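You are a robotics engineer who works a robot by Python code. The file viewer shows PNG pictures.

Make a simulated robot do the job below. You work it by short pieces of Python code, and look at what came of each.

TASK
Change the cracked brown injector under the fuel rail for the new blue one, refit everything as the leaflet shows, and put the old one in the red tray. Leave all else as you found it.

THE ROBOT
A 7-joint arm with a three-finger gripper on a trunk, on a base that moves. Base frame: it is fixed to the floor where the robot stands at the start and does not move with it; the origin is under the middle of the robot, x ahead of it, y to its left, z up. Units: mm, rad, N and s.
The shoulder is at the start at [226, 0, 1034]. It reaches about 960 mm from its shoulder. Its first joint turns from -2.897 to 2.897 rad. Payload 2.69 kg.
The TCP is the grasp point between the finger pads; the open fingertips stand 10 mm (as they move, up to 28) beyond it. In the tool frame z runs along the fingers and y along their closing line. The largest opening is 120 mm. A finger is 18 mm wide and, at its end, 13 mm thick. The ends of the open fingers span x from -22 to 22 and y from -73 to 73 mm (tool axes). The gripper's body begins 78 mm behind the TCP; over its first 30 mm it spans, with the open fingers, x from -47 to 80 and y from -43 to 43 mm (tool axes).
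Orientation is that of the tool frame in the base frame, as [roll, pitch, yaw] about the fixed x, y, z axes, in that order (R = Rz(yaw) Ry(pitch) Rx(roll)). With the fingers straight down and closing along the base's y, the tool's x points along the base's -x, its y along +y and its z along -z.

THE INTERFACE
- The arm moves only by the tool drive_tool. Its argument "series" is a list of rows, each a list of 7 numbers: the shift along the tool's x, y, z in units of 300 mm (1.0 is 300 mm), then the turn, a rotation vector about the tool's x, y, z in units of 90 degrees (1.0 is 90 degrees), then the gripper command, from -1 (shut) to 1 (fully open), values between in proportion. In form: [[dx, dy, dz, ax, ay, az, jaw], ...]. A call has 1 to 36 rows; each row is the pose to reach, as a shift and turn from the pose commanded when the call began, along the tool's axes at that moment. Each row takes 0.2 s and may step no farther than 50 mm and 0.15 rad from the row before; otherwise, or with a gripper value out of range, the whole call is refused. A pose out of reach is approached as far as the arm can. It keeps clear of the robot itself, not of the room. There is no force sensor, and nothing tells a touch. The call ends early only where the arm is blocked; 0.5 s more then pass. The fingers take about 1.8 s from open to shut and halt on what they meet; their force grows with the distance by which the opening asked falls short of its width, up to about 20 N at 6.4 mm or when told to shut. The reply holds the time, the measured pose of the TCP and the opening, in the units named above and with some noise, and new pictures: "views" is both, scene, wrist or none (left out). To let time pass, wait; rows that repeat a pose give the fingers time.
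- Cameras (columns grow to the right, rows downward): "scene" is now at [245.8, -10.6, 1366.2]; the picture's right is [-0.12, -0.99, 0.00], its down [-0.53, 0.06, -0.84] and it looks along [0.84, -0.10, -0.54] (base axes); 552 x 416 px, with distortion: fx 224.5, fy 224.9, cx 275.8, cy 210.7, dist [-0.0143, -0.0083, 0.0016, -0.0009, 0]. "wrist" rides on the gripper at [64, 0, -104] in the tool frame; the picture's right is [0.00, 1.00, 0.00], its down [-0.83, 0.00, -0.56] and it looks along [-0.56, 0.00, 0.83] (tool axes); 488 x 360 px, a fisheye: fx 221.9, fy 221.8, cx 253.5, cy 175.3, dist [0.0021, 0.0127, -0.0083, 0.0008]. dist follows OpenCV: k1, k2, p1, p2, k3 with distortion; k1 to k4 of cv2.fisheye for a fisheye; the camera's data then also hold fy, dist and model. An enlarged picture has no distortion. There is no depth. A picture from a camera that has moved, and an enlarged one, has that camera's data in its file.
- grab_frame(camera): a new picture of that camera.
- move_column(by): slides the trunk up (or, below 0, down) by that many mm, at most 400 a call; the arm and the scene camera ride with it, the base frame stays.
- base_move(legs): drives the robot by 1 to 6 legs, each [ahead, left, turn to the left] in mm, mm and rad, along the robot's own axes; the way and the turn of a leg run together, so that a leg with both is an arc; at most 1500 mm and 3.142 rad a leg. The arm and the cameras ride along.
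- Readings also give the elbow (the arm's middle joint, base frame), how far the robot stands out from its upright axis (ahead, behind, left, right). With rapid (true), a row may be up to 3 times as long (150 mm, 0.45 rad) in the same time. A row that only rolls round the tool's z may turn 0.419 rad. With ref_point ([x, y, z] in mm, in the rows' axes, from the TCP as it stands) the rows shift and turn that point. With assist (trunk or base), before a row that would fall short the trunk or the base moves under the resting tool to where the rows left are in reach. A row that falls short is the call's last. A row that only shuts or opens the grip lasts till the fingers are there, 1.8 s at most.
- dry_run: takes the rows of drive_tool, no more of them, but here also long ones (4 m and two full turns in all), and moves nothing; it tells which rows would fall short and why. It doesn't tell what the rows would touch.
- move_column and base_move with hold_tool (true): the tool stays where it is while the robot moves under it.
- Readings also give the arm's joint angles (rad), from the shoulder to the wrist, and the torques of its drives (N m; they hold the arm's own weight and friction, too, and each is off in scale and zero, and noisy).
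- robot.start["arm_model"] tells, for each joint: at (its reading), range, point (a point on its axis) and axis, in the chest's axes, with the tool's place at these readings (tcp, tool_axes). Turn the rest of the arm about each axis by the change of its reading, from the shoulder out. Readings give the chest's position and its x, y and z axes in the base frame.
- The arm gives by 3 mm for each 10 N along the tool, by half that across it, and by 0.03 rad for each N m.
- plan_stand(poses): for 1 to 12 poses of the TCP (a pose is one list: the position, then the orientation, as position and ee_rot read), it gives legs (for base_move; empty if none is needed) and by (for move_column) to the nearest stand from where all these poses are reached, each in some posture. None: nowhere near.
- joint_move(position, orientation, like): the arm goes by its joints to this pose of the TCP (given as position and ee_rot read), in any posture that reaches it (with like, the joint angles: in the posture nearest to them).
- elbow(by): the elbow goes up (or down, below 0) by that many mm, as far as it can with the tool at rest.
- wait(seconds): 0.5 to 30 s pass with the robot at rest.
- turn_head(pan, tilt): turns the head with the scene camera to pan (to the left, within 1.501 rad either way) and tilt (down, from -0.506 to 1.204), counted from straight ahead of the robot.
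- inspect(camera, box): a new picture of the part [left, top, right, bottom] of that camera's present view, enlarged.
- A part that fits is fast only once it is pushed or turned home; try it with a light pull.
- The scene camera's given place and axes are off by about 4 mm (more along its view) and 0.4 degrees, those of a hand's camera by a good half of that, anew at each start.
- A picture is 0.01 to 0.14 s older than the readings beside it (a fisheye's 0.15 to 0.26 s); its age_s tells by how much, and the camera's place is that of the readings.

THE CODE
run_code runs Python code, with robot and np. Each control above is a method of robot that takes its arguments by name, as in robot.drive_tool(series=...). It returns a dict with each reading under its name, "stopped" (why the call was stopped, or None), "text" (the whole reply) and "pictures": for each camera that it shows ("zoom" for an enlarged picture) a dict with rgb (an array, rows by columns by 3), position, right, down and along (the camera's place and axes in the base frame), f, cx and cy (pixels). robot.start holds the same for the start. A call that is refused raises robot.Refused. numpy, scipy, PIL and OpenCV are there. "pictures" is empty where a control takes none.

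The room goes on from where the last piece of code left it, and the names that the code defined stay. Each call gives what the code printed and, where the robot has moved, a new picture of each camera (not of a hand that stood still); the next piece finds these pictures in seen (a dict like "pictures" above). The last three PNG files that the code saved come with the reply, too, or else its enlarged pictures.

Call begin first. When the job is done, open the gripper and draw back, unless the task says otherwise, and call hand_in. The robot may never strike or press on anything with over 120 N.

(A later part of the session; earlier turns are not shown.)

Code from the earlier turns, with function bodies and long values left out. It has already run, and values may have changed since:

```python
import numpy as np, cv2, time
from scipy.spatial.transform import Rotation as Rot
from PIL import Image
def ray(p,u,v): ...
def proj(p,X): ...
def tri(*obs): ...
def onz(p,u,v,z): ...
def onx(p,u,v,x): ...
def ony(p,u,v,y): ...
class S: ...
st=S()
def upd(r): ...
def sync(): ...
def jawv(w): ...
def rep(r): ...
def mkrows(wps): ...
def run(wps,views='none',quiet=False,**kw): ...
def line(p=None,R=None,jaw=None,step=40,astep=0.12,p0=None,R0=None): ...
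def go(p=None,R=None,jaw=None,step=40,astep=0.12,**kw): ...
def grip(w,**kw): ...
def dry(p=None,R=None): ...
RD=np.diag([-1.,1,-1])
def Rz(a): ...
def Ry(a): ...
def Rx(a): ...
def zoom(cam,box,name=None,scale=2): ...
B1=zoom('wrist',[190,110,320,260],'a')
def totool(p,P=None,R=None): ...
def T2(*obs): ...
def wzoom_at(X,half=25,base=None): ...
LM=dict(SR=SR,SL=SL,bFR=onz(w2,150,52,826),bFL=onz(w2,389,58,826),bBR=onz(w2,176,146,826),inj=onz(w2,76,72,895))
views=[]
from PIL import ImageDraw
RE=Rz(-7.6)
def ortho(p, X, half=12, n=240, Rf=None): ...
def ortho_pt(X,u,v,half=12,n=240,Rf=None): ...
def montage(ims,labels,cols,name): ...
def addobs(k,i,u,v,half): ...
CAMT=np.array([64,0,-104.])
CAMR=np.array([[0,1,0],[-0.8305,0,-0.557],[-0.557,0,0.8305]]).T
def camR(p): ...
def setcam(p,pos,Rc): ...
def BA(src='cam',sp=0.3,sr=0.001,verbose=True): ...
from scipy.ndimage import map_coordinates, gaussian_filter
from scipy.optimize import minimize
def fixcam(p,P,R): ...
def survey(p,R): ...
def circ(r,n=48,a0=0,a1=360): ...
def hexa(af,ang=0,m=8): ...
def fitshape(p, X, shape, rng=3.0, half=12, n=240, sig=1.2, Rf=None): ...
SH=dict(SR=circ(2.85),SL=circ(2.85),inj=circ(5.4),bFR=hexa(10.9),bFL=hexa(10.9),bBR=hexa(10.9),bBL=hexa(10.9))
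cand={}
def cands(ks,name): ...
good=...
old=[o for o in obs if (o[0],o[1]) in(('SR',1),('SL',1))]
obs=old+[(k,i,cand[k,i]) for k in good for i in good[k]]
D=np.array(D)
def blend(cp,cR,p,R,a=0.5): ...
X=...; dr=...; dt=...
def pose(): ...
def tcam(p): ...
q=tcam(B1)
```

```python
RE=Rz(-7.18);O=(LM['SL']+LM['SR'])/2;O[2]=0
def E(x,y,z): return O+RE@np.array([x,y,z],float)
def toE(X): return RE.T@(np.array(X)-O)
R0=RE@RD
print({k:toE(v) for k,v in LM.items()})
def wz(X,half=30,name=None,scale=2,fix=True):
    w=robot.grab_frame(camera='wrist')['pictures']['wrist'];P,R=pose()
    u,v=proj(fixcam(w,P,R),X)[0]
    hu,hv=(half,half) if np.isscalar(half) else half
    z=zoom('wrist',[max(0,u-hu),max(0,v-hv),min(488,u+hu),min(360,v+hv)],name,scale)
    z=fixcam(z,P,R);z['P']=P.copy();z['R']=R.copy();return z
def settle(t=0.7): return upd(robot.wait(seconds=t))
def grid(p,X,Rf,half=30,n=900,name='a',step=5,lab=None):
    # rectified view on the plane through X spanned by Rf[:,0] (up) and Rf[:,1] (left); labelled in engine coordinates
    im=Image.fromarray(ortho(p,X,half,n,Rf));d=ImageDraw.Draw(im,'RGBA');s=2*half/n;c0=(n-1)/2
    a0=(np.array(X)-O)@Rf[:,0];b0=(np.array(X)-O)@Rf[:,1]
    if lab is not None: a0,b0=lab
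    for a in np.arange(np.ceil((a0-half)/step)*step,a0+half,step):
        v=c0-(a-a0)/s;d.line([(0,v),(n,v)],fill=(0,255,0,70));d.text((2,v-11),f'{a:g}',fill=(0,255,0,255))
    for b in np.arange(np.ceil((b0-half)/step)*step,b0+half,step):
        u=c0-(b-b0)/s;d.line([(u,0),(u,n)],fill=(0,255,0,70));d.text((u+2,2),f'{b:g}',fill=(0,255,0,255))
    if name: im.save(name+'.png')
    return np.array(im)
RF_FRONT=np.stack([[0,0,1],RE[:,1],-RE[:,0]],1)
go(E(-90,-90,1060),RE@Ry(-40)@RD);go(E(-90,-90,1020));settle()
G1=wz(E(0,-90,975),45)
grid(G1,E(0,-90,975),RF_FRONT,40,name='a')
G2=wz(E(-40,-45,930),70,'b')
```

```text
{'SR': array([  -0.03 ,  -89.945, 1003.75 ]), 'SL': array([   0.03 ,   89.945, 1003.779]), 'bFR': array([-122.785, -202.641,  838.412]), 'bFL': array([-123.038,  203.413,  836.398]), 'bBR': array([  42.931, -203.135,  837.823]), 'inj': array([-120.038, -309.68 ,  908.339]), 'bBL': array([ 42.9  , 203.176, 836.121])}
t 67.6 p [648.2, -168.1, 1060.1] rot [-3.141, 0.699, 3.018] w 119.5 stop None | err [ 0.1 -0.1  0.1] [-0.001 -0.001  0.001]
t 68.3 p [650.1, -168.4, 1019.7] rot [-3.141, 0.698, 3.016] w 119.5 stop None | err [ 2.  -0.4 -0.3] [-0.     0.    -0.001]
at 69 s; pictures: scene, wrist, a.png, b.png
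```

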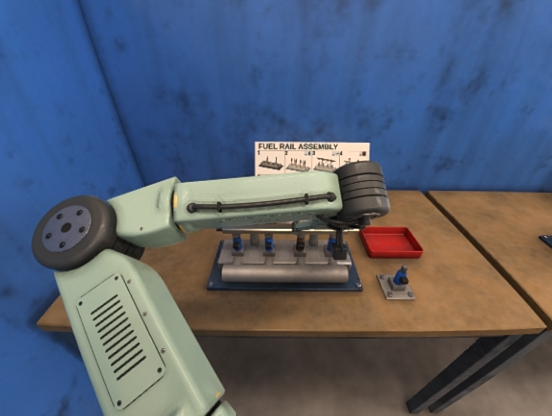

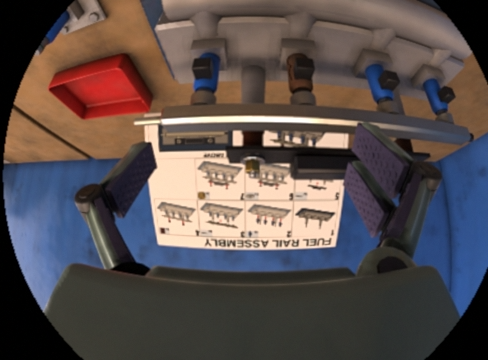

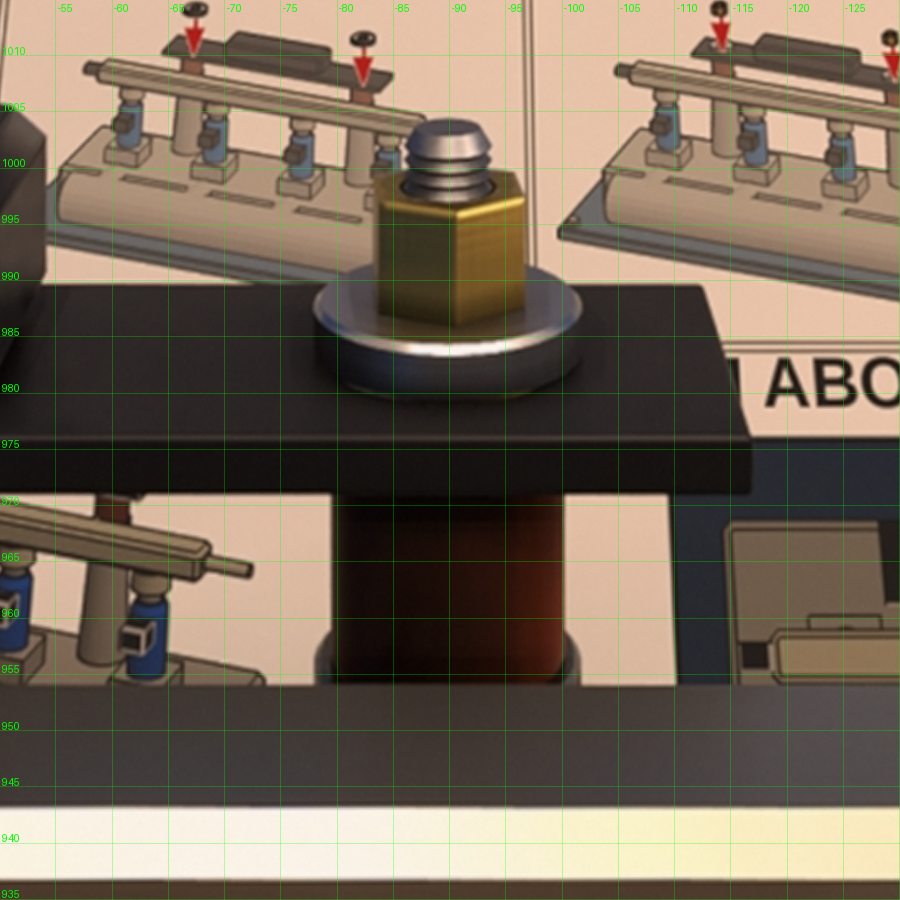

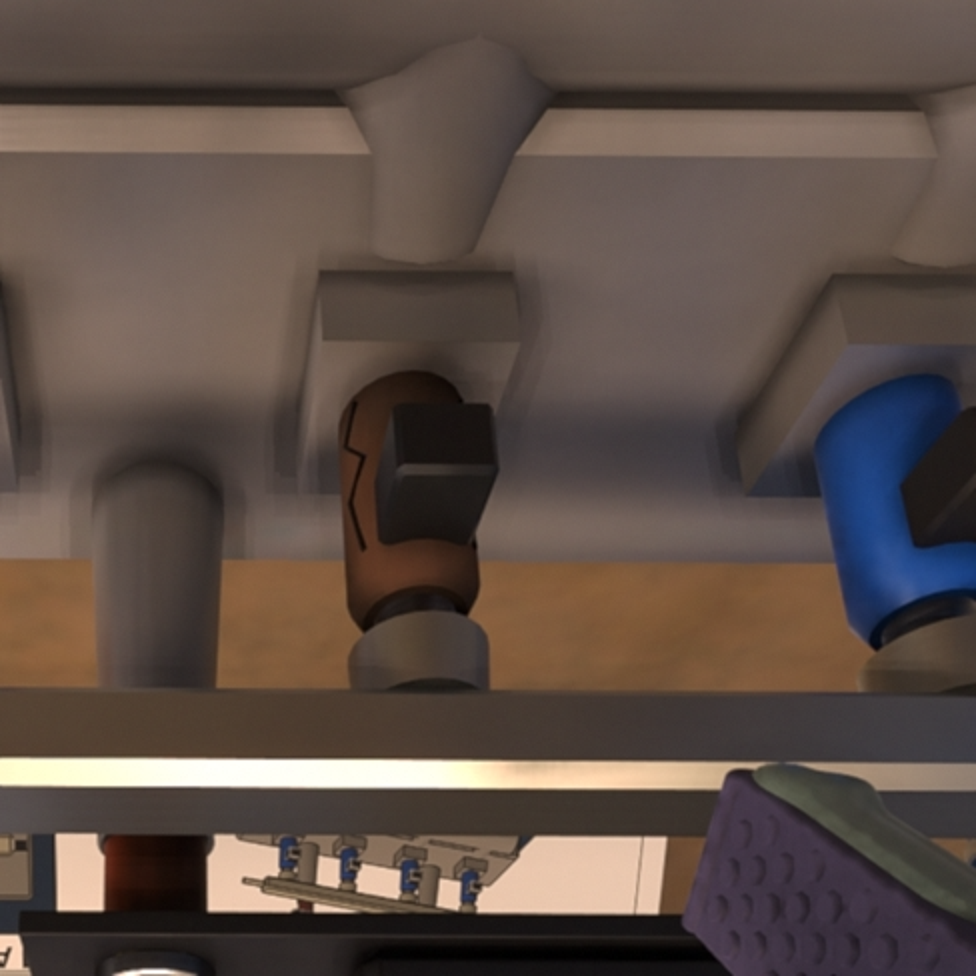

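```python
go(E(-90,-90,1060),quiet=True);go(E(-30,-90,1060),R0)
def vz(i,k): v=views[i];return fixcam(v['z'][k],v['p'],v['R'])
def fithex(p,X,af=13.0,rng=1.5,half=12):
    best=None
    for a in np.arange(0,60,3):
        Y,s_,im=fitshape(p,X,hexa(af,a),rng=rng,half=half,n=160)
        if best is None or s_>best[0]: best=(s_,a,Y,im)
    a0=best[1]
    for a in (a0-2,a0-1,a0+1,a0+2):
        Y,s_,im=fitshape(p,X,hexa(af,a),rng=rng,half=half,n=160)
        if s_>best[0]: best=(s_,a,Y,im)
    return best
ims=[];lb=[]
for i,k,y in((2,'SR',-90),(5,'SR',-90),(0,'SR',-90),(4,'SL',90),(7,'SL',90),(1,'SL',90)):
    b=fithex(vz(i,k),E(0,y,998));print(k,b[1],toE(b[2]));ims.append(cv2.resize(b[3],(320,320)));lb.append(k)
montage(ims,lb,3,'a')
settle()
H1=wz(E(-20,-70,975),90)
grid(H1,E(-10,-75,983.5),RE,50,name='b');
```

```text
t 71.2 p [708.5, -174.8, 1058.4] rot [-3.14, -0.002, 3.014] w 119.5 stop None | err [ 0.9  0.7 -1.6] [-0.001  0.002 -0.002]
SR 36 [ -0.334 -89.954 998.   ]
SR 36 [  0.116 -90.334 998.   ]
SR 36 [  0.142 -90.286 998.   ]
SL 36 [  0.311  90.194 998.   ]
SL 36 [  0.006  89.537 998.   ]
SL 36 [  0.905  90.194 998.   ]
at 72 s; pictures: scene, wrist, a.png, b.png
```

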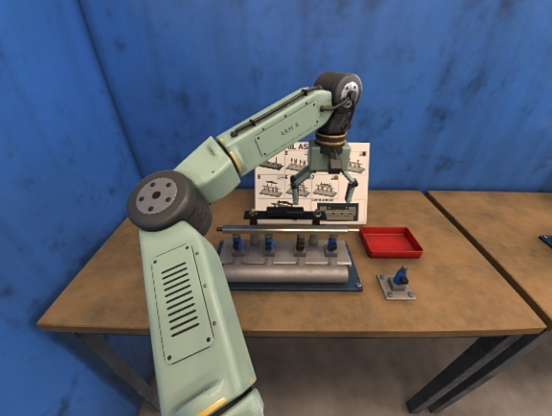

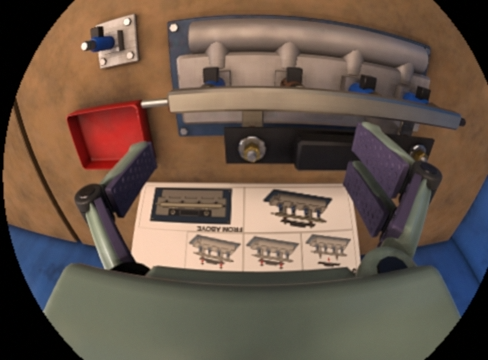

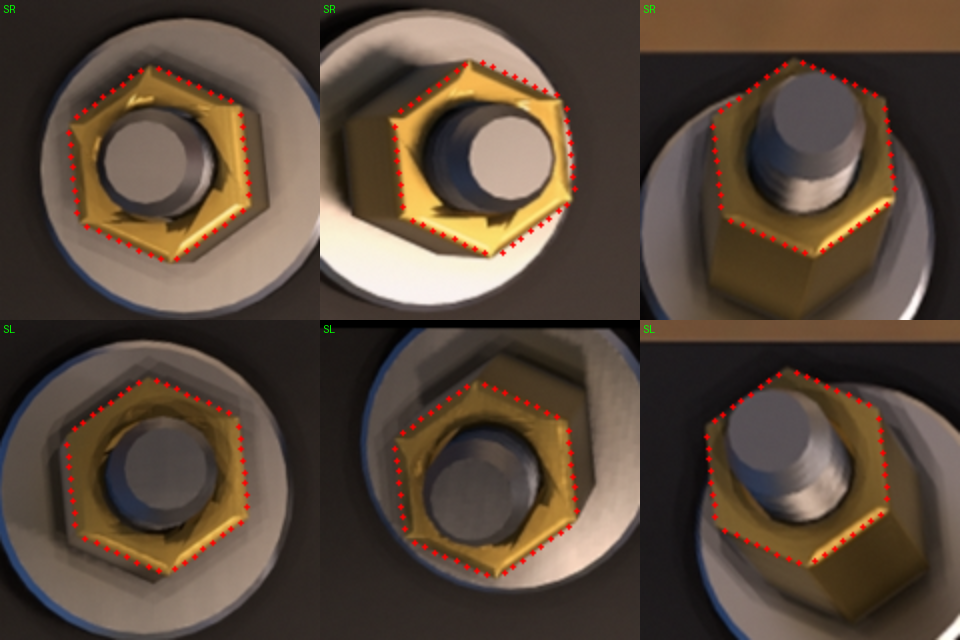

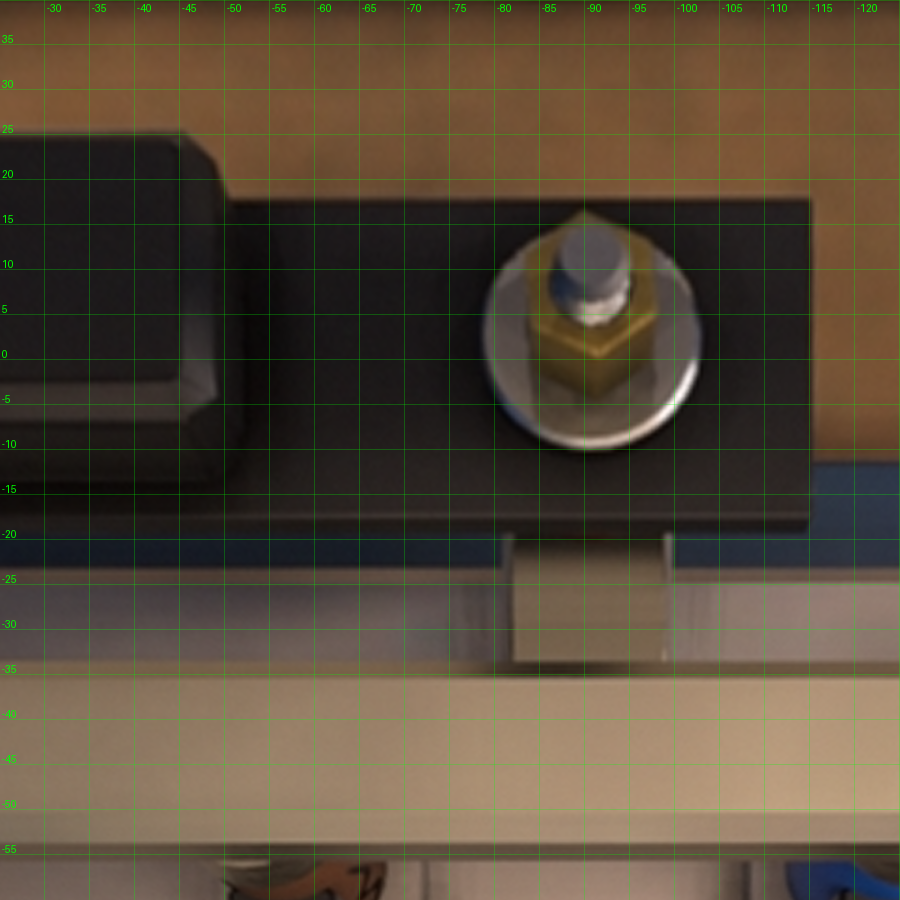

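```python
def wfull():
    w=robot.grab_frame(camera='wrist')['pictures']['wrist'];P,R=pose();z=fixcam(w,P,R);z['P']=P.copy();z['R']=R.copy();return z
def sweep(pa,pb,X,half=35,zs=np.arange(812,838,0.25)):
    sc=[]
    for z in zs:
        Y=np.array([X[0],X[1],z]);o=[]
        for p in(pa,pb):
            a=ortho(p,Y,half,140).astype(float).sum(2);a=gaussian_filter(a,1.5)-gaussian_filter(a,10);a=a[15:-15,15:-15];o.append((a-a.mean())/a.std())
        sc.append((o[0]*o[1]).mean())
    return zs[np.argmax(sc)],max(sc)
TV=[]
go(E(-170,-90,1060),R0,quiet=True)
for y in(-200,-100,0,100,200,300,400):
    go(E(-170,y,1000) if y!=-200 else E(-190,y,1000),R0,quiet=True);settle()
    TV.append({yy:wz(E(-185,yy,824),50) for yy in (y-50,y+50)})
    if y in(0,400): Image.fromarray(wfull()['rgb']).resize((976,720)).save('a.png' if y==0 else 'b.png')
for i,y in enumerate((-150,-50,50,150,250,350)):
    print(y,sweep(TV[i][y],TV[i+1][y],E(-185,y,0)))
print(st.r['text'])
```

```text
-150 (np.float64(821.5), np.float64(0.895683390503163))
-50 (np.float64(820.0), np.float64(0.945975261967235))
50 (np.float64(819.5), np.float64(0.8996647927751983))
150 (np.float64(819.0), np.float64(0.9546870856354991))
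250 (np.float64(820.25), np.float64(0.9451267096642437))
350 (np.float64(818.0), np.float64(0.8890533717275063))
clock: 85.2
position: [631.2, 327.5, 1000.4]
ee_rot: [3.14, -0.003, 3.016]
grip_width: 119.5
joint angles: [-1.501, 1.836, 1.309, 1.573, -1.845, -1.824, -0.012]
joint torques: [-0.28, 17.69, -10.46, -0.98, 0.02, 0.02, -0.09]
elbow: [281.2, 343.0, 1139.0]
trunk travel left (down, up): [-611.0, 2.0]
robot x, y, heading: [4.5, -2.1, -0.0]
stands out: [680.0, 306.0, 413.0, 306.0]
chest position: [125.7, 1.4, 1033.5]
chest axes: [[1.0, 0.0, 0.0], [0.0, 1.0, 0.0], [0.0, 0.0, 1.0]]
head pan, tilt: [-0.119, 0.62]
at 85 s; pictures: scene, wrist, a.png, b.png
```

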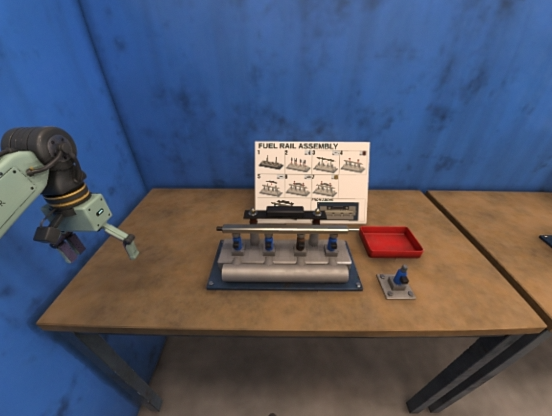

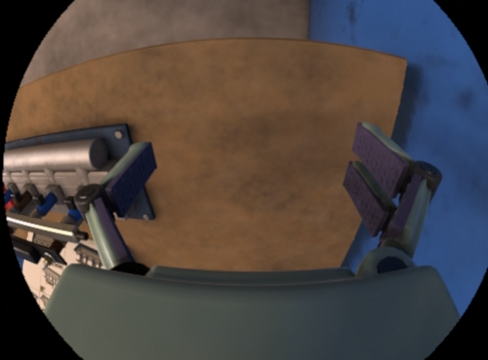

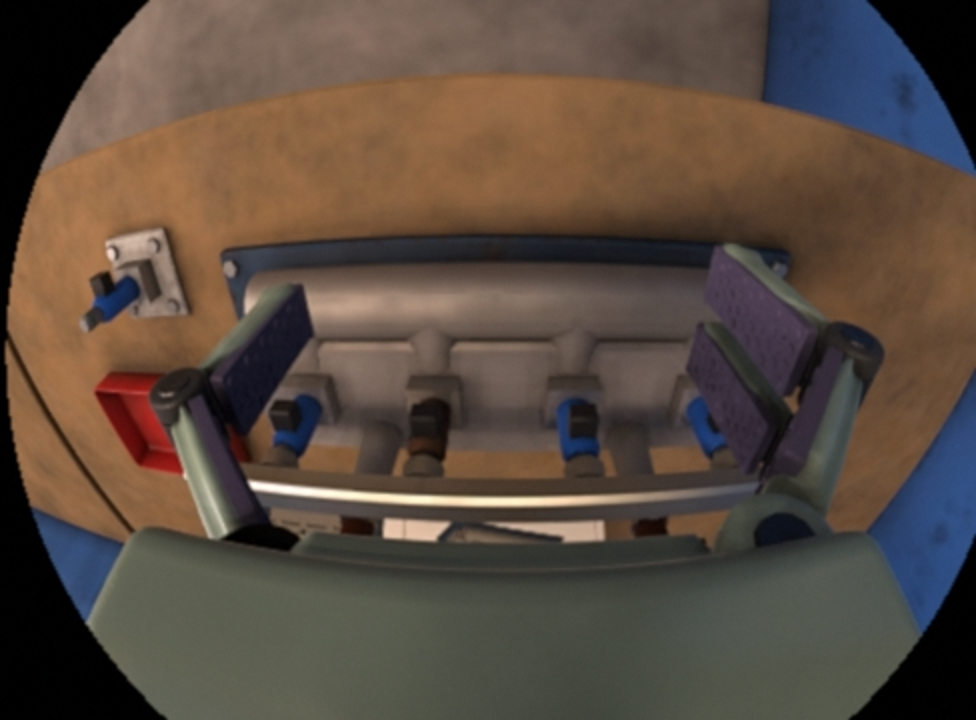

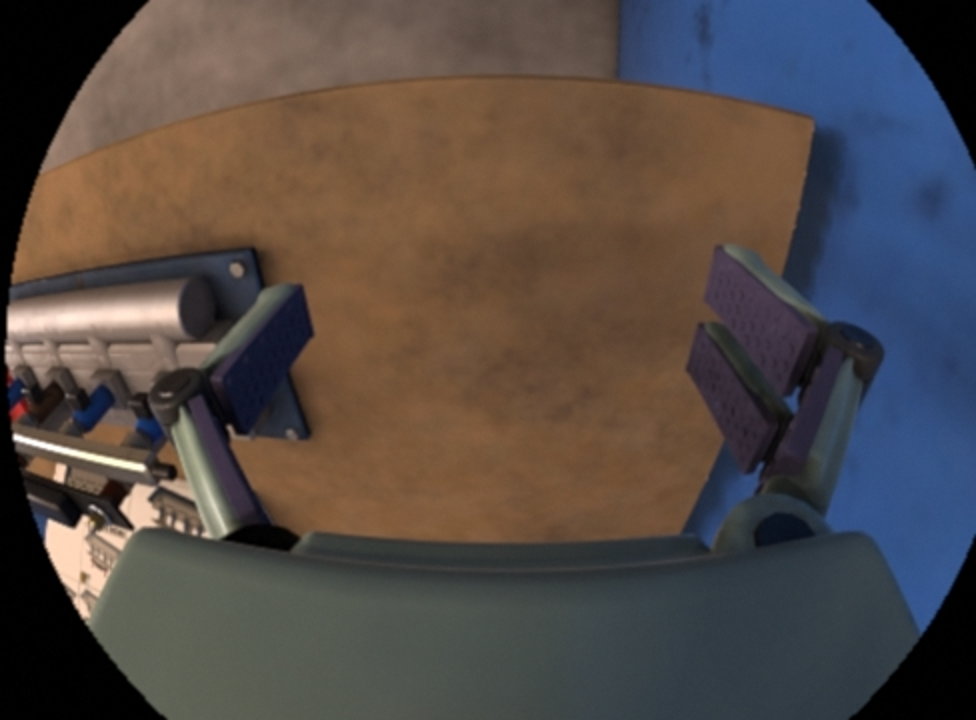

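```python
w=wfull();print('corner',toE(onz(w,406.5,60,820)),'front',toE(onz(w,250,38.5,820)))
go(E(-150,330,900),R0,jaw=jawv(26));go(E(-150,330,856),step=15);settle()
for z in np.arange(853,843.9,-1):
    r=go(E(-150,330,z),quiet=True);r=settle(0.5)
    w=robot.grab_frame(camera='wrist')['pictures']['wrist']
    print(z,'meas',round(st.p[2],1),'cam',round(w['position'][2]-104,1),r['joint torques'],r['grip_width'])
    if st.p[2]-z>2.3: break
go(E(-150,330,880),step=10)
```

```text
corner [-236.943  615.6    820.   ] front [-237.538  395.882  820.   ]
t 86.5 p [642.8, 256.3, 900.9] rot [3.14, -0.003, 3.016] w 25.7 stop None | err [1.8 0.1 0.9] [ 0.002  0.003 -0.   ]
t 87.4 p [642.7, 256.1, 856.6] rot [3.14, -0.005, 3.016] w 26.2 stop None | err [ 1.7 -0.1  0.6] [ 0.002  0.005 -0.   ]
853.0 meas 853.5 cam 853.6 [-0.25, 16.4, -11.05, 0.09, 0.03, 0.04, -0.04] 26.2
852.0 meas 853.1 cam 852.2 [-0.27, 16.38, -11.06, -0.04, 0.03, 0.03, -0.01] 26.2
851.0 meas 851.4 cam 851.0 [-0.31, 16.34, -11.15, -0.23, 0.02, 0.02, -0.03] 26.2
850.0 meas 850.1 cam 850.4 [-0.45, 16.71, -11.01, -0.13, -0.02, 0.01, -0.01] 26.2
849.0 meas 849.2 cam 847.3 [-0.08, 16.62, -10.83, -0.2, -0.02, 0.03, -0.01] 26.2
848.0 meas 848.6 cam 848.1 [-0.3, 16.44, -11.13, -0.12, -0.01, 0.05, -0.07] 26.2
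847.0 meas 848.4 cam 847.9 [-0.19, 15.62, -10.27, 0.26, -0.1, -0.03, -0.01] 26.2
846.0 meas 848.4 cam 847.9 [-0.26, 14.91, -9.2, 0.32, -0.08, 0.06, -0.02] 26.2
t 97.2 p [643.9, 256.5, 880.9] rot [3.142, -0.003, 3.016] w 26.2 stop None | err [2.9 0.3 0.9] [-0.     0.003 -0.   ]
at 97 s; pictures: scene, wrist
```

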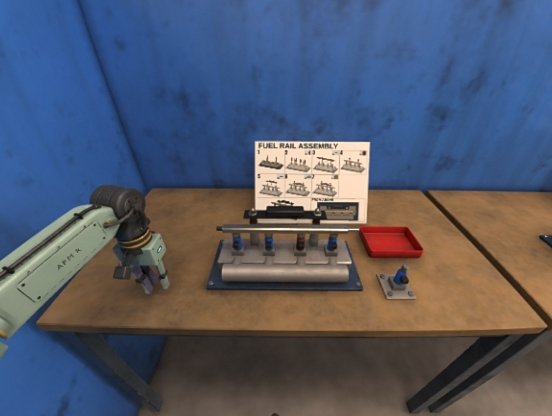

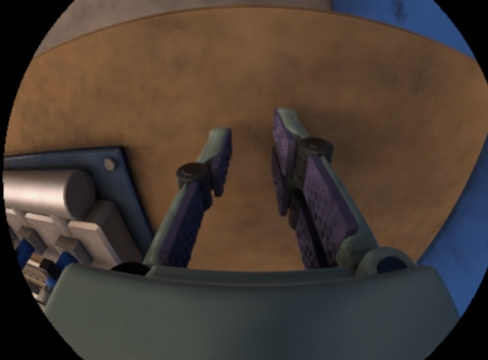

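```python
AM=robot.start['arm_model']
def fk(q):
    Rr=np.eye(3);t=np.zeros(3);ax=[];pt=[]
    for i in range(7):
        a=Rr@np.array(AM['axis'][i]);p=Rr@np.array(AM['point'][i])+t;a/=np.linalg.norm(a);ax.append(a);pt.append(p)
        Q=Rot.from_rotvec(a*(q[i]-AM['at'][i])).as_matrix();Rr=Q@Rr;t=Q@(t-p)+p
    return Rr@np.array(AM['tcp'])+t,ax,pt
def jac(q):
    tcp,ax,pt=fk(q)
    return np.array([np.r_[np.cross(a,(tcp-p)/1000),a] for a,p in zip(ax,pt)])
def tq(n=1):
    T=[np.array(st.r['joint torques'])]
    for i in range(n-1): T.append(np.array(settle(0.5)['joint torques']))
    return np.mean(T,0)
def force(t0,t1=None):
    t1=np.array(st.r['joint torques']) if t1 is None else t1
    J=jac(st.r['joint angles']);W=1/np.array([.15,.15,.15,.15,.05,.05,.05])
    A=np.vstack([J*W[:,None],np.diag([0,0,0,3,3,1.])]);x=np.linalg.lstsq(A,np.r_[-(t1-t0)*W,np.zeros(6)],rcond=None)[0]
    return np.r_[RE.T@x[:3],RE.T@x[3:]]
def RY(a): return RE@Rz(a)@RD
def yawnow(): 
    M=RE.T@st.cR@RD.T;return np.degrees(np.arctan2(M[1,0],M[0,0]))
st.yaw=0
def spin(a1,p=None,jaw=None,da=12,**kw):
    a0=st.yaw;p0=st.cp;p=p0 if p is None else np.array(p);j=st.jaw if jaw is None else jaw
    n=int(max(1,np.ceil(abs(a1-a0)/da),np.ceil(np.linalg.norm(p-p0)/40)))
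    if np.linalg.norm(p-p0)>1e-6: n=max(n,int(np.ceil(abs(a1-a0)/8)))
    w=[(p0+(p-p0)*k/n,RY(a0+(a1-a0)*k/n),j) for k in range(1,n+1)]
    m=max(1,int(170/max(1e-6,abs(a1-a0)/n)));m=min(m,36)
    for i in range(0,n,m):
        r=run(w[i:i+m],quiet=(i+m<n) or kw.get('quiet',False))
        if r['stopped']: 
            d=(yawnow()-a0+180)%360-180;print('STOPPED in spin');st.yaw=a0+(a1-a0)*i/n;st.yaw+=(yawnow()-st.yaw+180)%360-180;return r
    st.yaw=a1;return r
go(E(-150,330,1060),quiet=True);go(E(0,-90,1060),quiet=True)
spin(6,E(0,-90,1038),jaw=jawv(24));settle()
def stud(y,name=None):
    z=wz(E(0,y,1003.7),30);Y,s_,im=fitshape(z,E(0,y,1003.7),circ(2.85),rng=1.6,half=10,n=320)
    if name: Image.fromarray(im).save(name+'.png')
    return z,Y
z,Y=stud(-90,'a');Image.fromarray(z['rgb']).resize((976,976),Image.BICUBIC).save('b.png')
print(toE(Y),'tool-stud',toE(z['P'])-toE(Y),st.r['joint angles'])
```

```text
t 102.5 p [739.9, -179.0, 1039.3] rot [3.138, -0.003, 3.119] w 24.0 stop None | err [2.5 0.3 1.3] [ 0.004  0.003 -0.002]
[   1.124  -90.484 1003.7  ] tool-stud [ 0.076  0.719 34.95 ] [-0.442, 2.025, 1.45, 1.408, -2.007, -1.754, -1.011]
at 103 s; pictures: scene, wrist, a.png, b.png
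```

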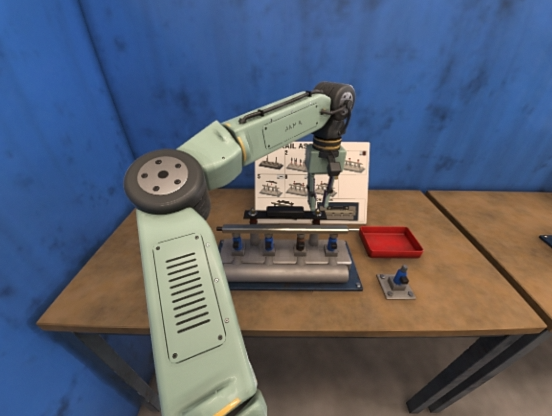

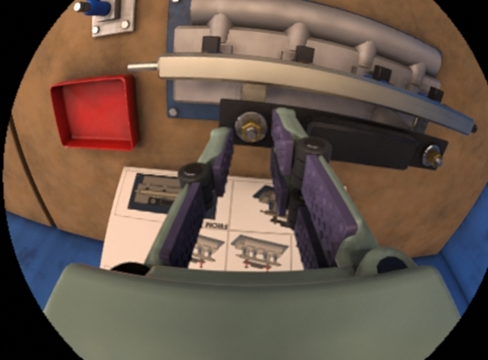

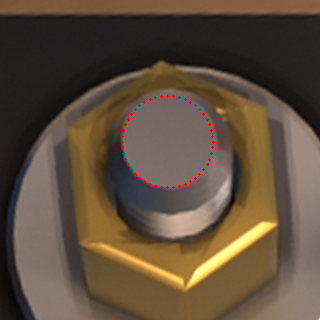

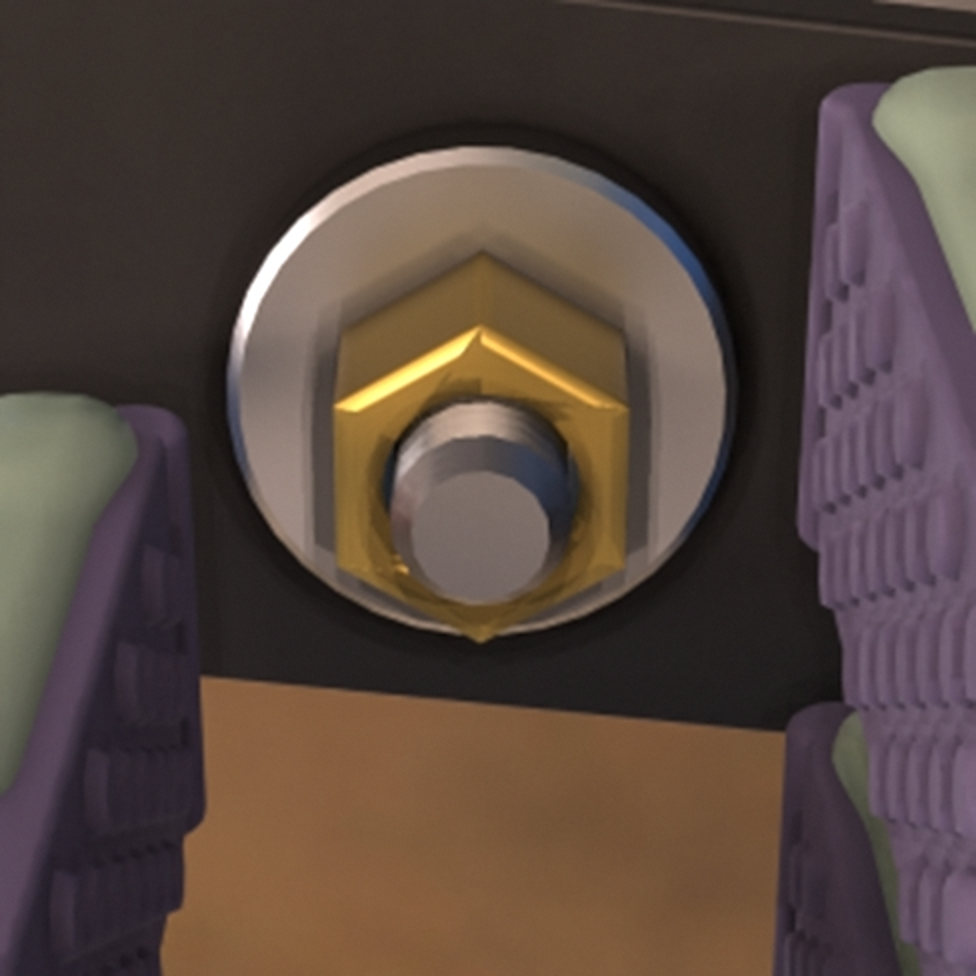

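```python
go(E(0,-90.3,1017.5),step=8);settle();t0=tq(2)
grip(0);settle();print(st.w,force(t0))
z=wz(E(0,-90,995),30,'a')
for a in (16,26,36,51,66):
    spin(a,quiet=True);print(a,st.w,st.p-st.cp,Rot.from_matrix(st.R@st.cR.T).as_rotvec(),st.r['joint torques'],force(t0))
z=wz(E(0,-90,995),30,'b')
```

```text
t 104.2 p [739.1, -180.4, 1017.6] rot [3.137, -0.003, 3.118] w 24.0 stop None | err [ 1.8 -0.8  0.1] [ 0.005  0.003 -0.003]
t 106.3 p [738.4, -180.0, 1017.6] rot [3.137, -0.003, 3.118] w 13.3 stop None | err [ 1.1 -0.4  0.1] [ 0.005  0.003 -0.003]
13.3 [ 0.827  0.188  0.341  0.144  0.324 -0.046]
16 13.3 [ 1.079 -0.336  0.1  ] [ 0.     0.003 -0.001] [-0.87, 18.06, -10.03, -2.7, -0.03, 0.19, -0.13] [ 0.338 -0.394 -0.238  0.205  0.191 -0.104]
26 13.3 [ 0.979 -0.136  0.2  ] [ 0.003  0.003 -0.002] [-0.07, 16.6, -9.04, -2.53, -0.08, -0.23, -0.07] [-1.728  1.076  1.873 -0.384 -0.578 -0.033]
36 13.3 [ 0.979 -0.036  0.2  ] [ 0.002  0.002 -0.   ] [-0.38, 18.3, -9.91, -2.35, -0.25, 0.16, -0.08] [ 0.982  0.344 -0.252  0.107  0.158 -0.063]
51 13.3 [1.379 0.764 1.2  ] [0.001 0.003 0.001] [0.19, 17.43, -10.25, -2.64, 0.13, 0.12, -0.1] [-1.576  1.615  0.07  -0.333 -0.178 -0.05 ]
66 13.3 [1.179 0.864 1.3  ] [ 0.001  0.004 -0.001] [0.14, 17.81, -10.58, -2.4, -0.03, 0.42, -0.1] [-0.086  1.413 -0.057  0.013  0.221 -0.058]
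at 110 s; pictures: scene, wrist, a.png, b.png
```

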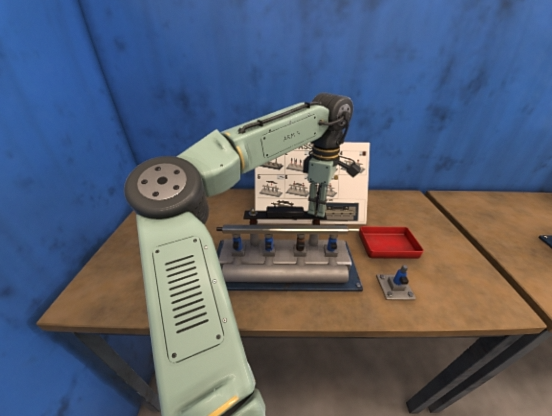

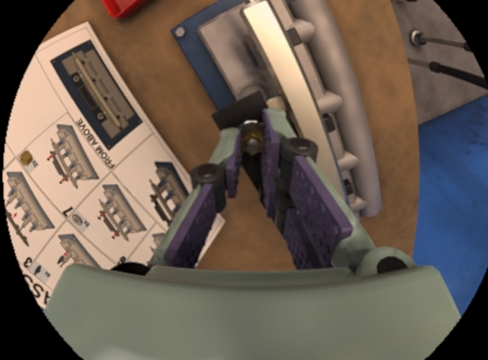

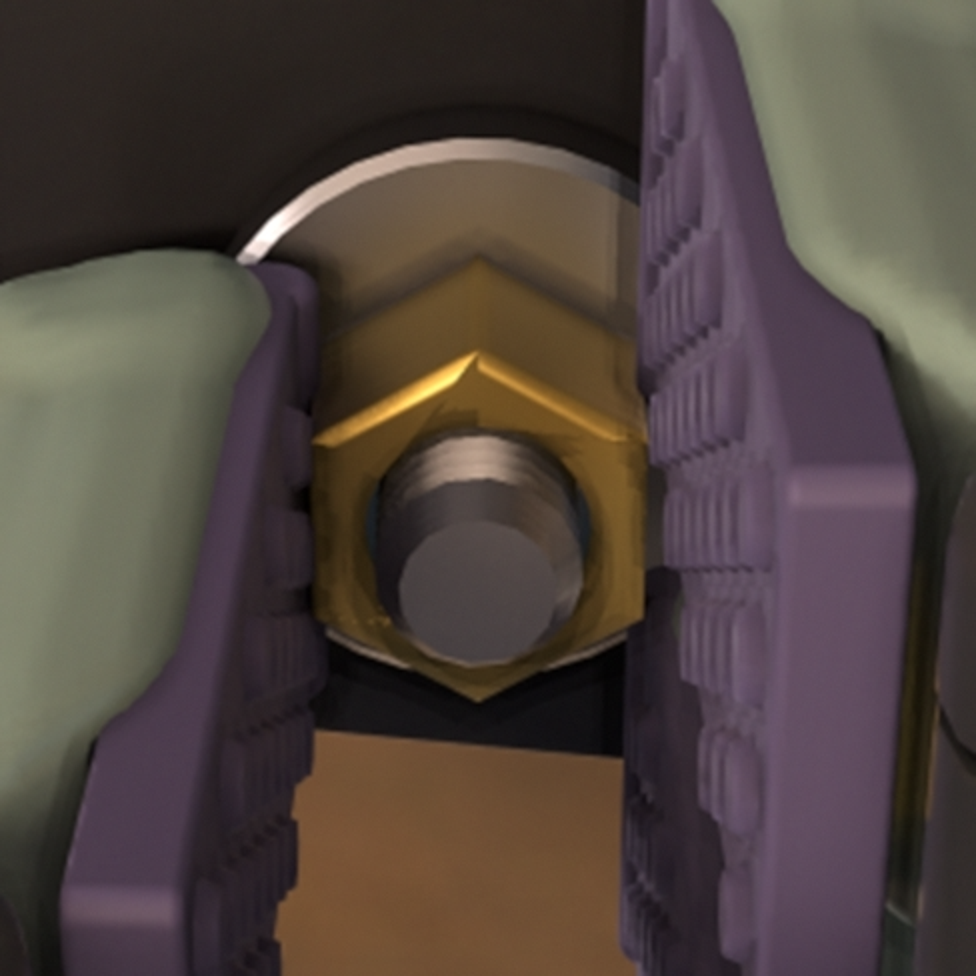

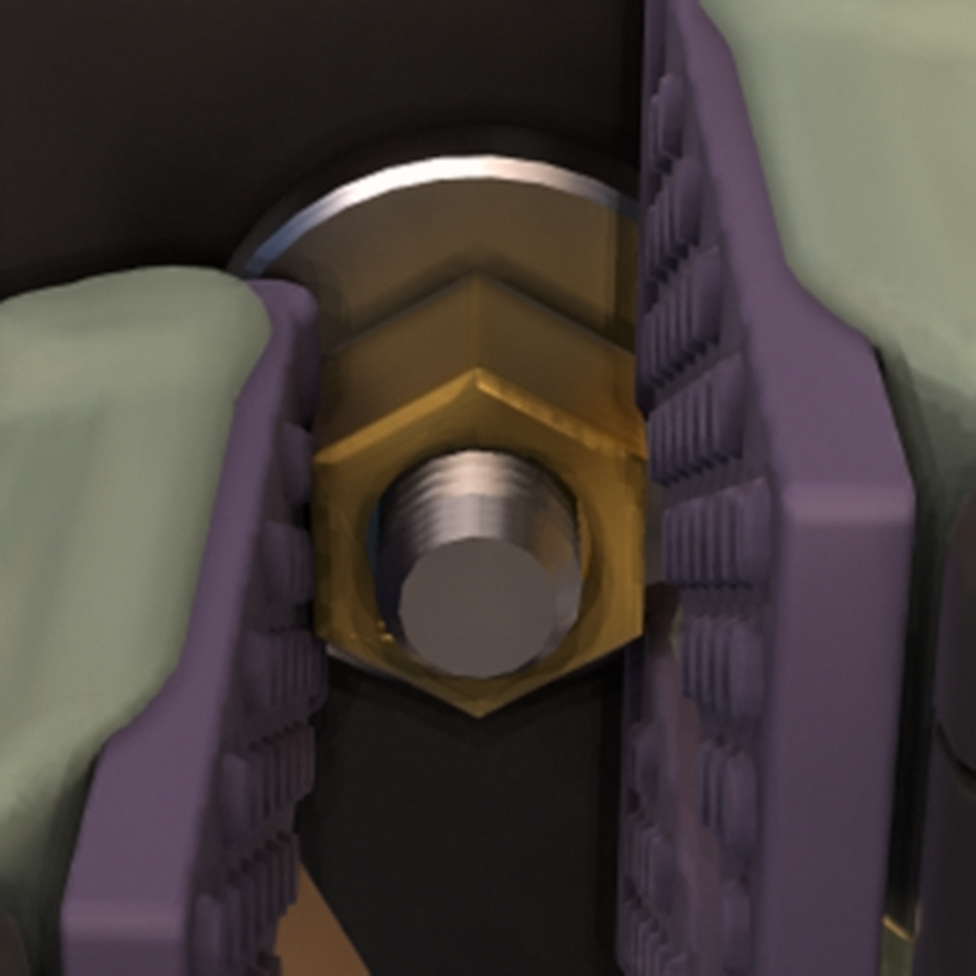

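```python
settle();t0=tq(2)
for dz in(1,2,3):
    go(E(0,-90.3,1017.5+dz),quiet=True);settle(0.5);print(dz,st.p-st.cp,force(t0))
z=wz(E(0,-90,995),30,'a')
```

```text
1 [1.179 0.764 0.3  ] [ 3.436  0.376  1.102  0.398  0.958 -0.086]
2 [ 1.279  0.764 -0.7  ] [ 0.653  1.954 -1.727 -0.046  0.295 -0.03 ]
3 [ 1.279  0.764 -1.7  ] [-1.94   2.446 -4.978 -0.182 -0.356 -0.053]
at 114 s; pictures: scene, wrist, a.png
```

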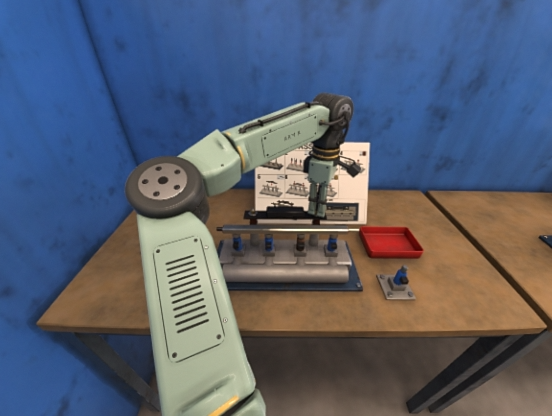

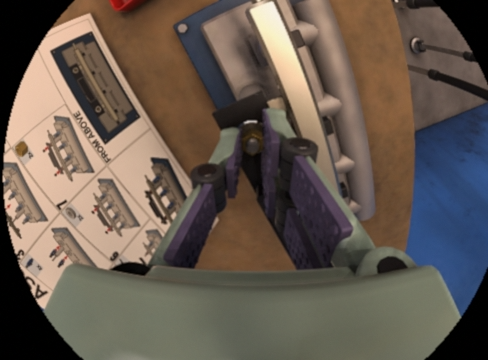

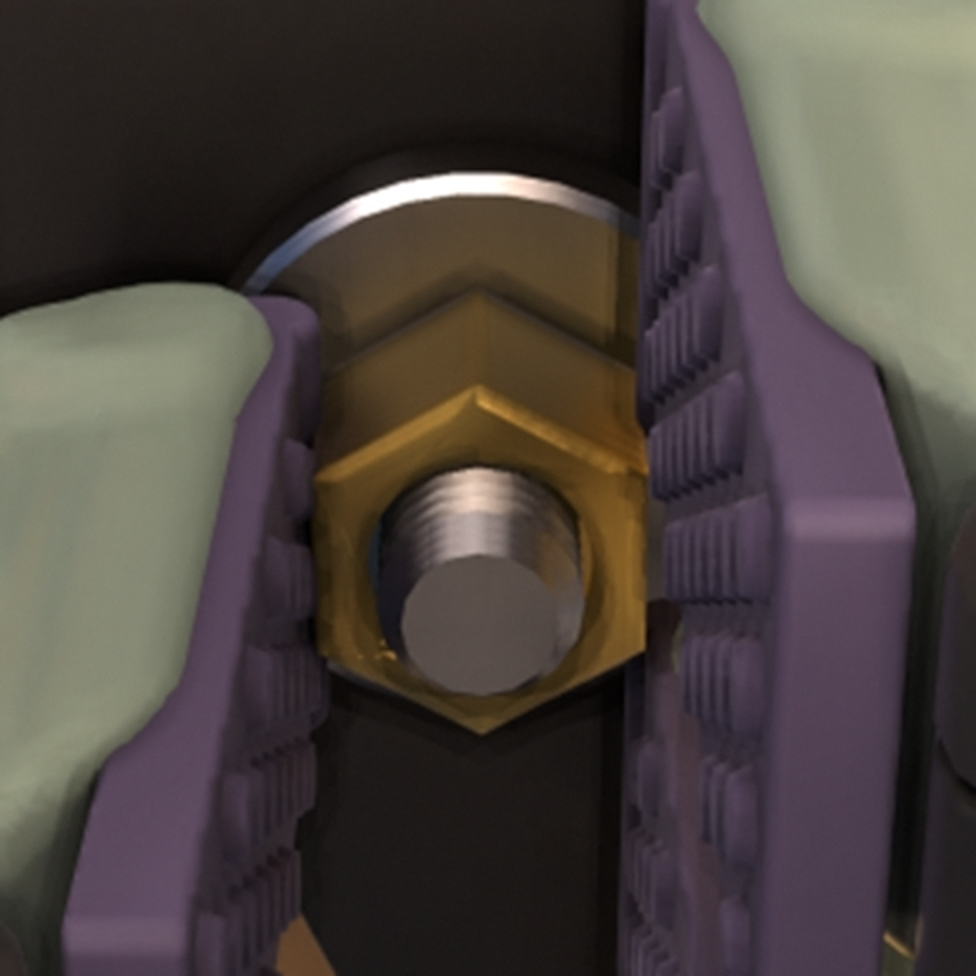

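```python
go(E(0,-90.3,1018.3),quiet=True);spin(96,quiet=True)
st.turn=90
def nutrise(y,name=None,z0=998):
    # fit the nut's top hexagon and the stud's top; the offset along the view gives the nut's height
    z=wz(E(0,y,1000),30,name)
    return z
def stroke(y,zt,rise=1.0,a0=-204,a1=96,x=0):
    grip(21,quiet=True);go(E(x,y,zt),quiet=True);spin(a0,quiet=True)
    grip(0,quiet=True);w0=st.w;z0=st.p[2]
    spin(a1,E(x,y,zt+rise),quiet=True);settle(0.5);st.turn+=a1-a0
    z1=st.p[2];t0=tq()
    go(E(x,y,zt+rise+2.5),quiet=True);settle(0.5);z2=st.p[2];f=force(t0)
    print('turn',st.turn,'w',w0,st.w,'z',z0,z1,z2,'pullF',f[:3],'j7',st.r['joint angles'][6],st.r['joint torques'][6])
    return z2-z1,f[2]
stroke(-90.3,1018,1.0)
z=nutrise(-90,'a')
```

```text
turn 390 w 13.3 13.3 z 1017.2 1019.0 1019.0 pullF [-0.677 -0.7   -8.02 ] j7 -2.594 -0.04
at 133 s; pictures: scene, wrist, a.png
```

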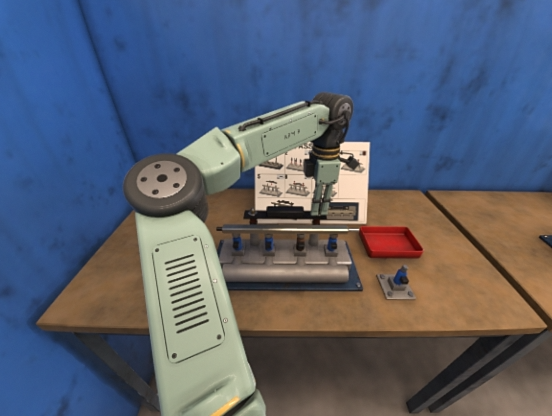

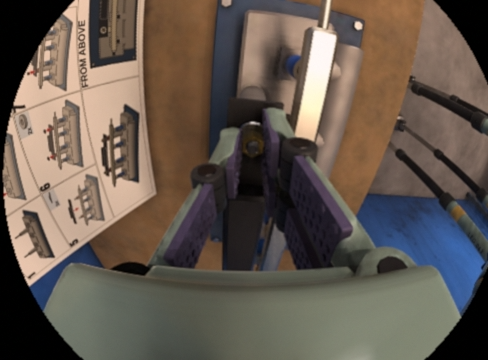

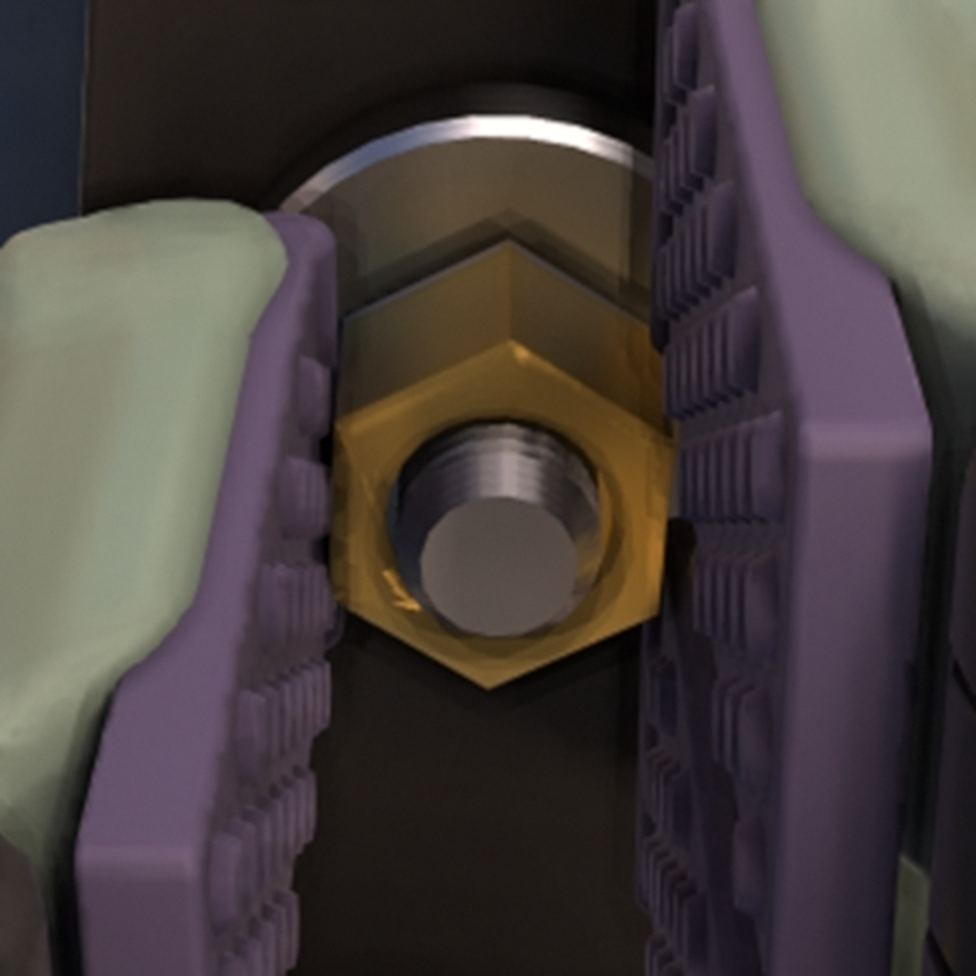

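```python
T0=time.time()
def unscrew(y,n,zb=1017.8,x=0):
    for i in range(n):
        zt=zb+1.25*st.turn/360
        dz,f=stroke(y,zt,1.04,x=x)
        if dz>1.3 and f>-4: print('FREE?');return True
    return False
unscrew(-90.3,4)
z=nutrise(-90,'a');print(time.time()-T0)
```

```text
turn 690 w 13.2 11.8 z 1019.4 1020.7 1020.7 pullF [-0.336 -1.251 -7.197] j7 -2.59 -0.04
turn 990 w 12.0 12.0 z 1020.0 1020.7 1020.7 pullF [-2.603 -0.366 -8.056] j7 -2.594 0.02
turn 1290 w 12.4 12.0 z 1020.4 1022.6 1022.6 pullF [ 0.993  0.036 -5.233] j7 -2.594 -0.06
turn 1590 w 11.8 11.8 z 1022.9 1023.5 1025.6 pullF [ 0.827 -0.484  0.755] j7 -2.592 -0.02
FREE?
102.10636258125305
at 206 s; pictures: scene, wrist, a.png
```

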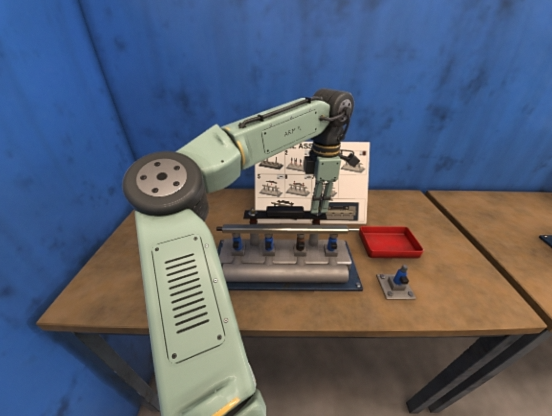

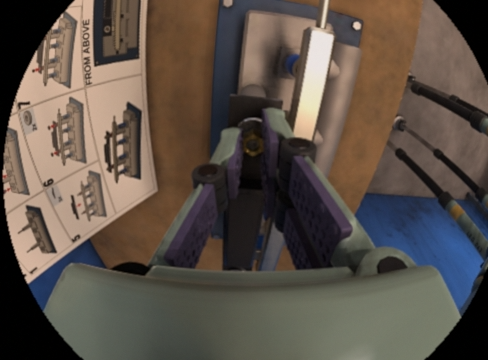

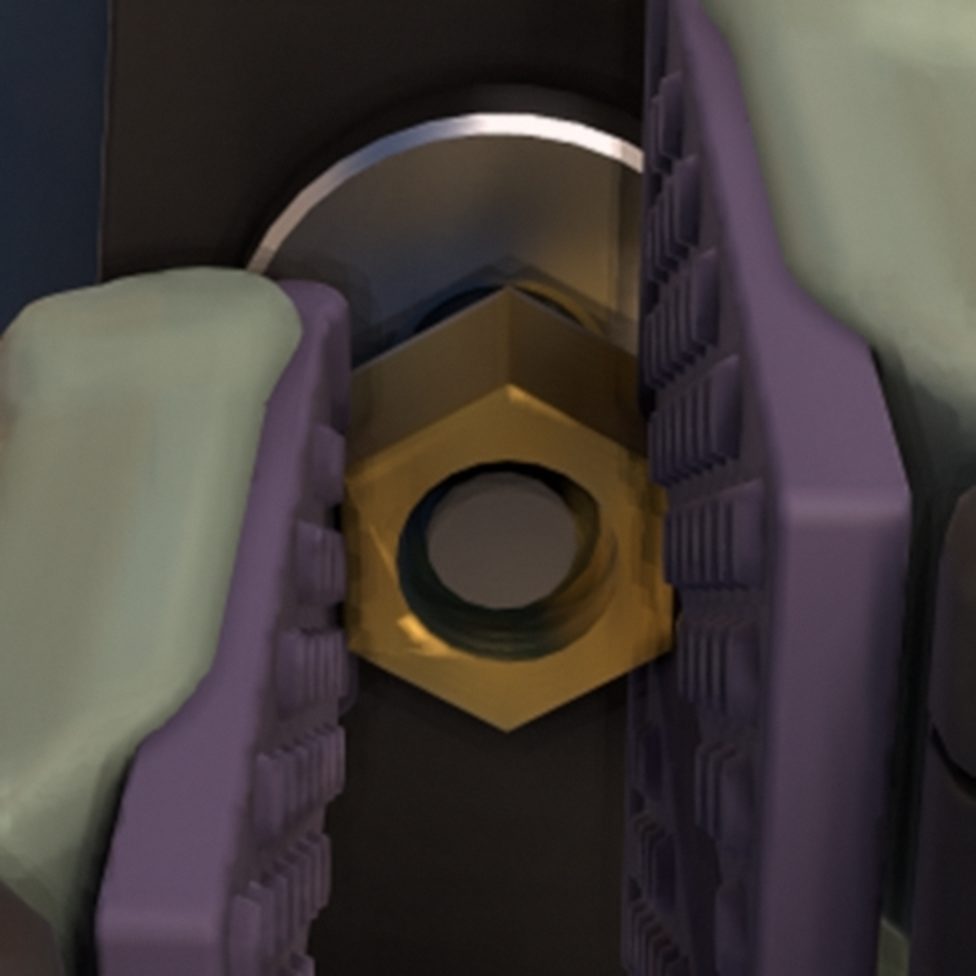

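```python
def creep(p1,step=1.0,fmax=8,verbose=True,lagmax=None,wait=0.0):
    p0=st.cp.copy();p1=np.array(p1,float);L=np.linalg.norm(p1-p0);n=int(max(1,np.ceil(L/step-1e-6)));u=(p1-p0)/L
    t0=tq();e0=(st.cp-st.p)@u
    for k in range(1,n+1):
        r=go(p0+(p1-p0)*k/n,quiet=True)
        if wait: settle(wait)
        f=force(t0);lag=(st.cp-st.p)@u-e0;fa=-(RE@f[:3])@u
        if verbose: print('cmd',np.round(toE(st.cp),1),'meas',np.round(toE(st.p),1),'F',np.round(f[:3],1),'lag',round(lag,1),'w',st.w)
        if r['stopped'] or (fa>fmax and lag>fmax*0.2): print('contact');return False
    return True
ok=creep(E(0,-90.3,1040),step=2,fmax=7)
z=wz(E(0,-90,1012),36,'a')
```

```text
cmd [  -0.   -90.3 1027.6] meas [   1.5  -90.1 1028. ] F [-1.6  1.5 -1.4] lag -0.6 w 11.8
cmd [  -0.   -90.3 1029.4] meas [   1.3  -90.6 1029.7] F [-0.9  0.8 -0.9] lag -0.6 w 11.8
cmd [  -0.   -90.3 1031.1] meas [   0.9  -90.1 1031.1] F [-0.7  0.4 -1.7] lag -0.2 w 11.8
cmd [  -0.   -90.3 1032.9] meas [   0.9  -89.6 1033.3] F [-0.7  0.2 -0.3] lag -0.6 w 11.8
cmd [  -0.   -90.3 1034.7] meas [   1.6  -89.4 1034.4] F [-0.9  0.6 -1.1] lag 0.1 w 11.8
cmd [  -0.   -90.3 1036.5] meas [   1.3  -90.  1035.9] F [-1.7  1.6 -0.8] lag 0.3 w 11.8
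cmd [  -0.   -90.3 1038.2] meas [   1.3  -89.6 1037.8] F [-1.7  0.2 -0.8] lag 0.2 w 11.8
cmd [  -0.   -90.3 1040. ] meas [   1.5  -91.2 1040.6] F [-1.3  1.3 -0.8] lag -0.8 w 11.8
at 210 s; pictures: scene, wrist, a.png
```

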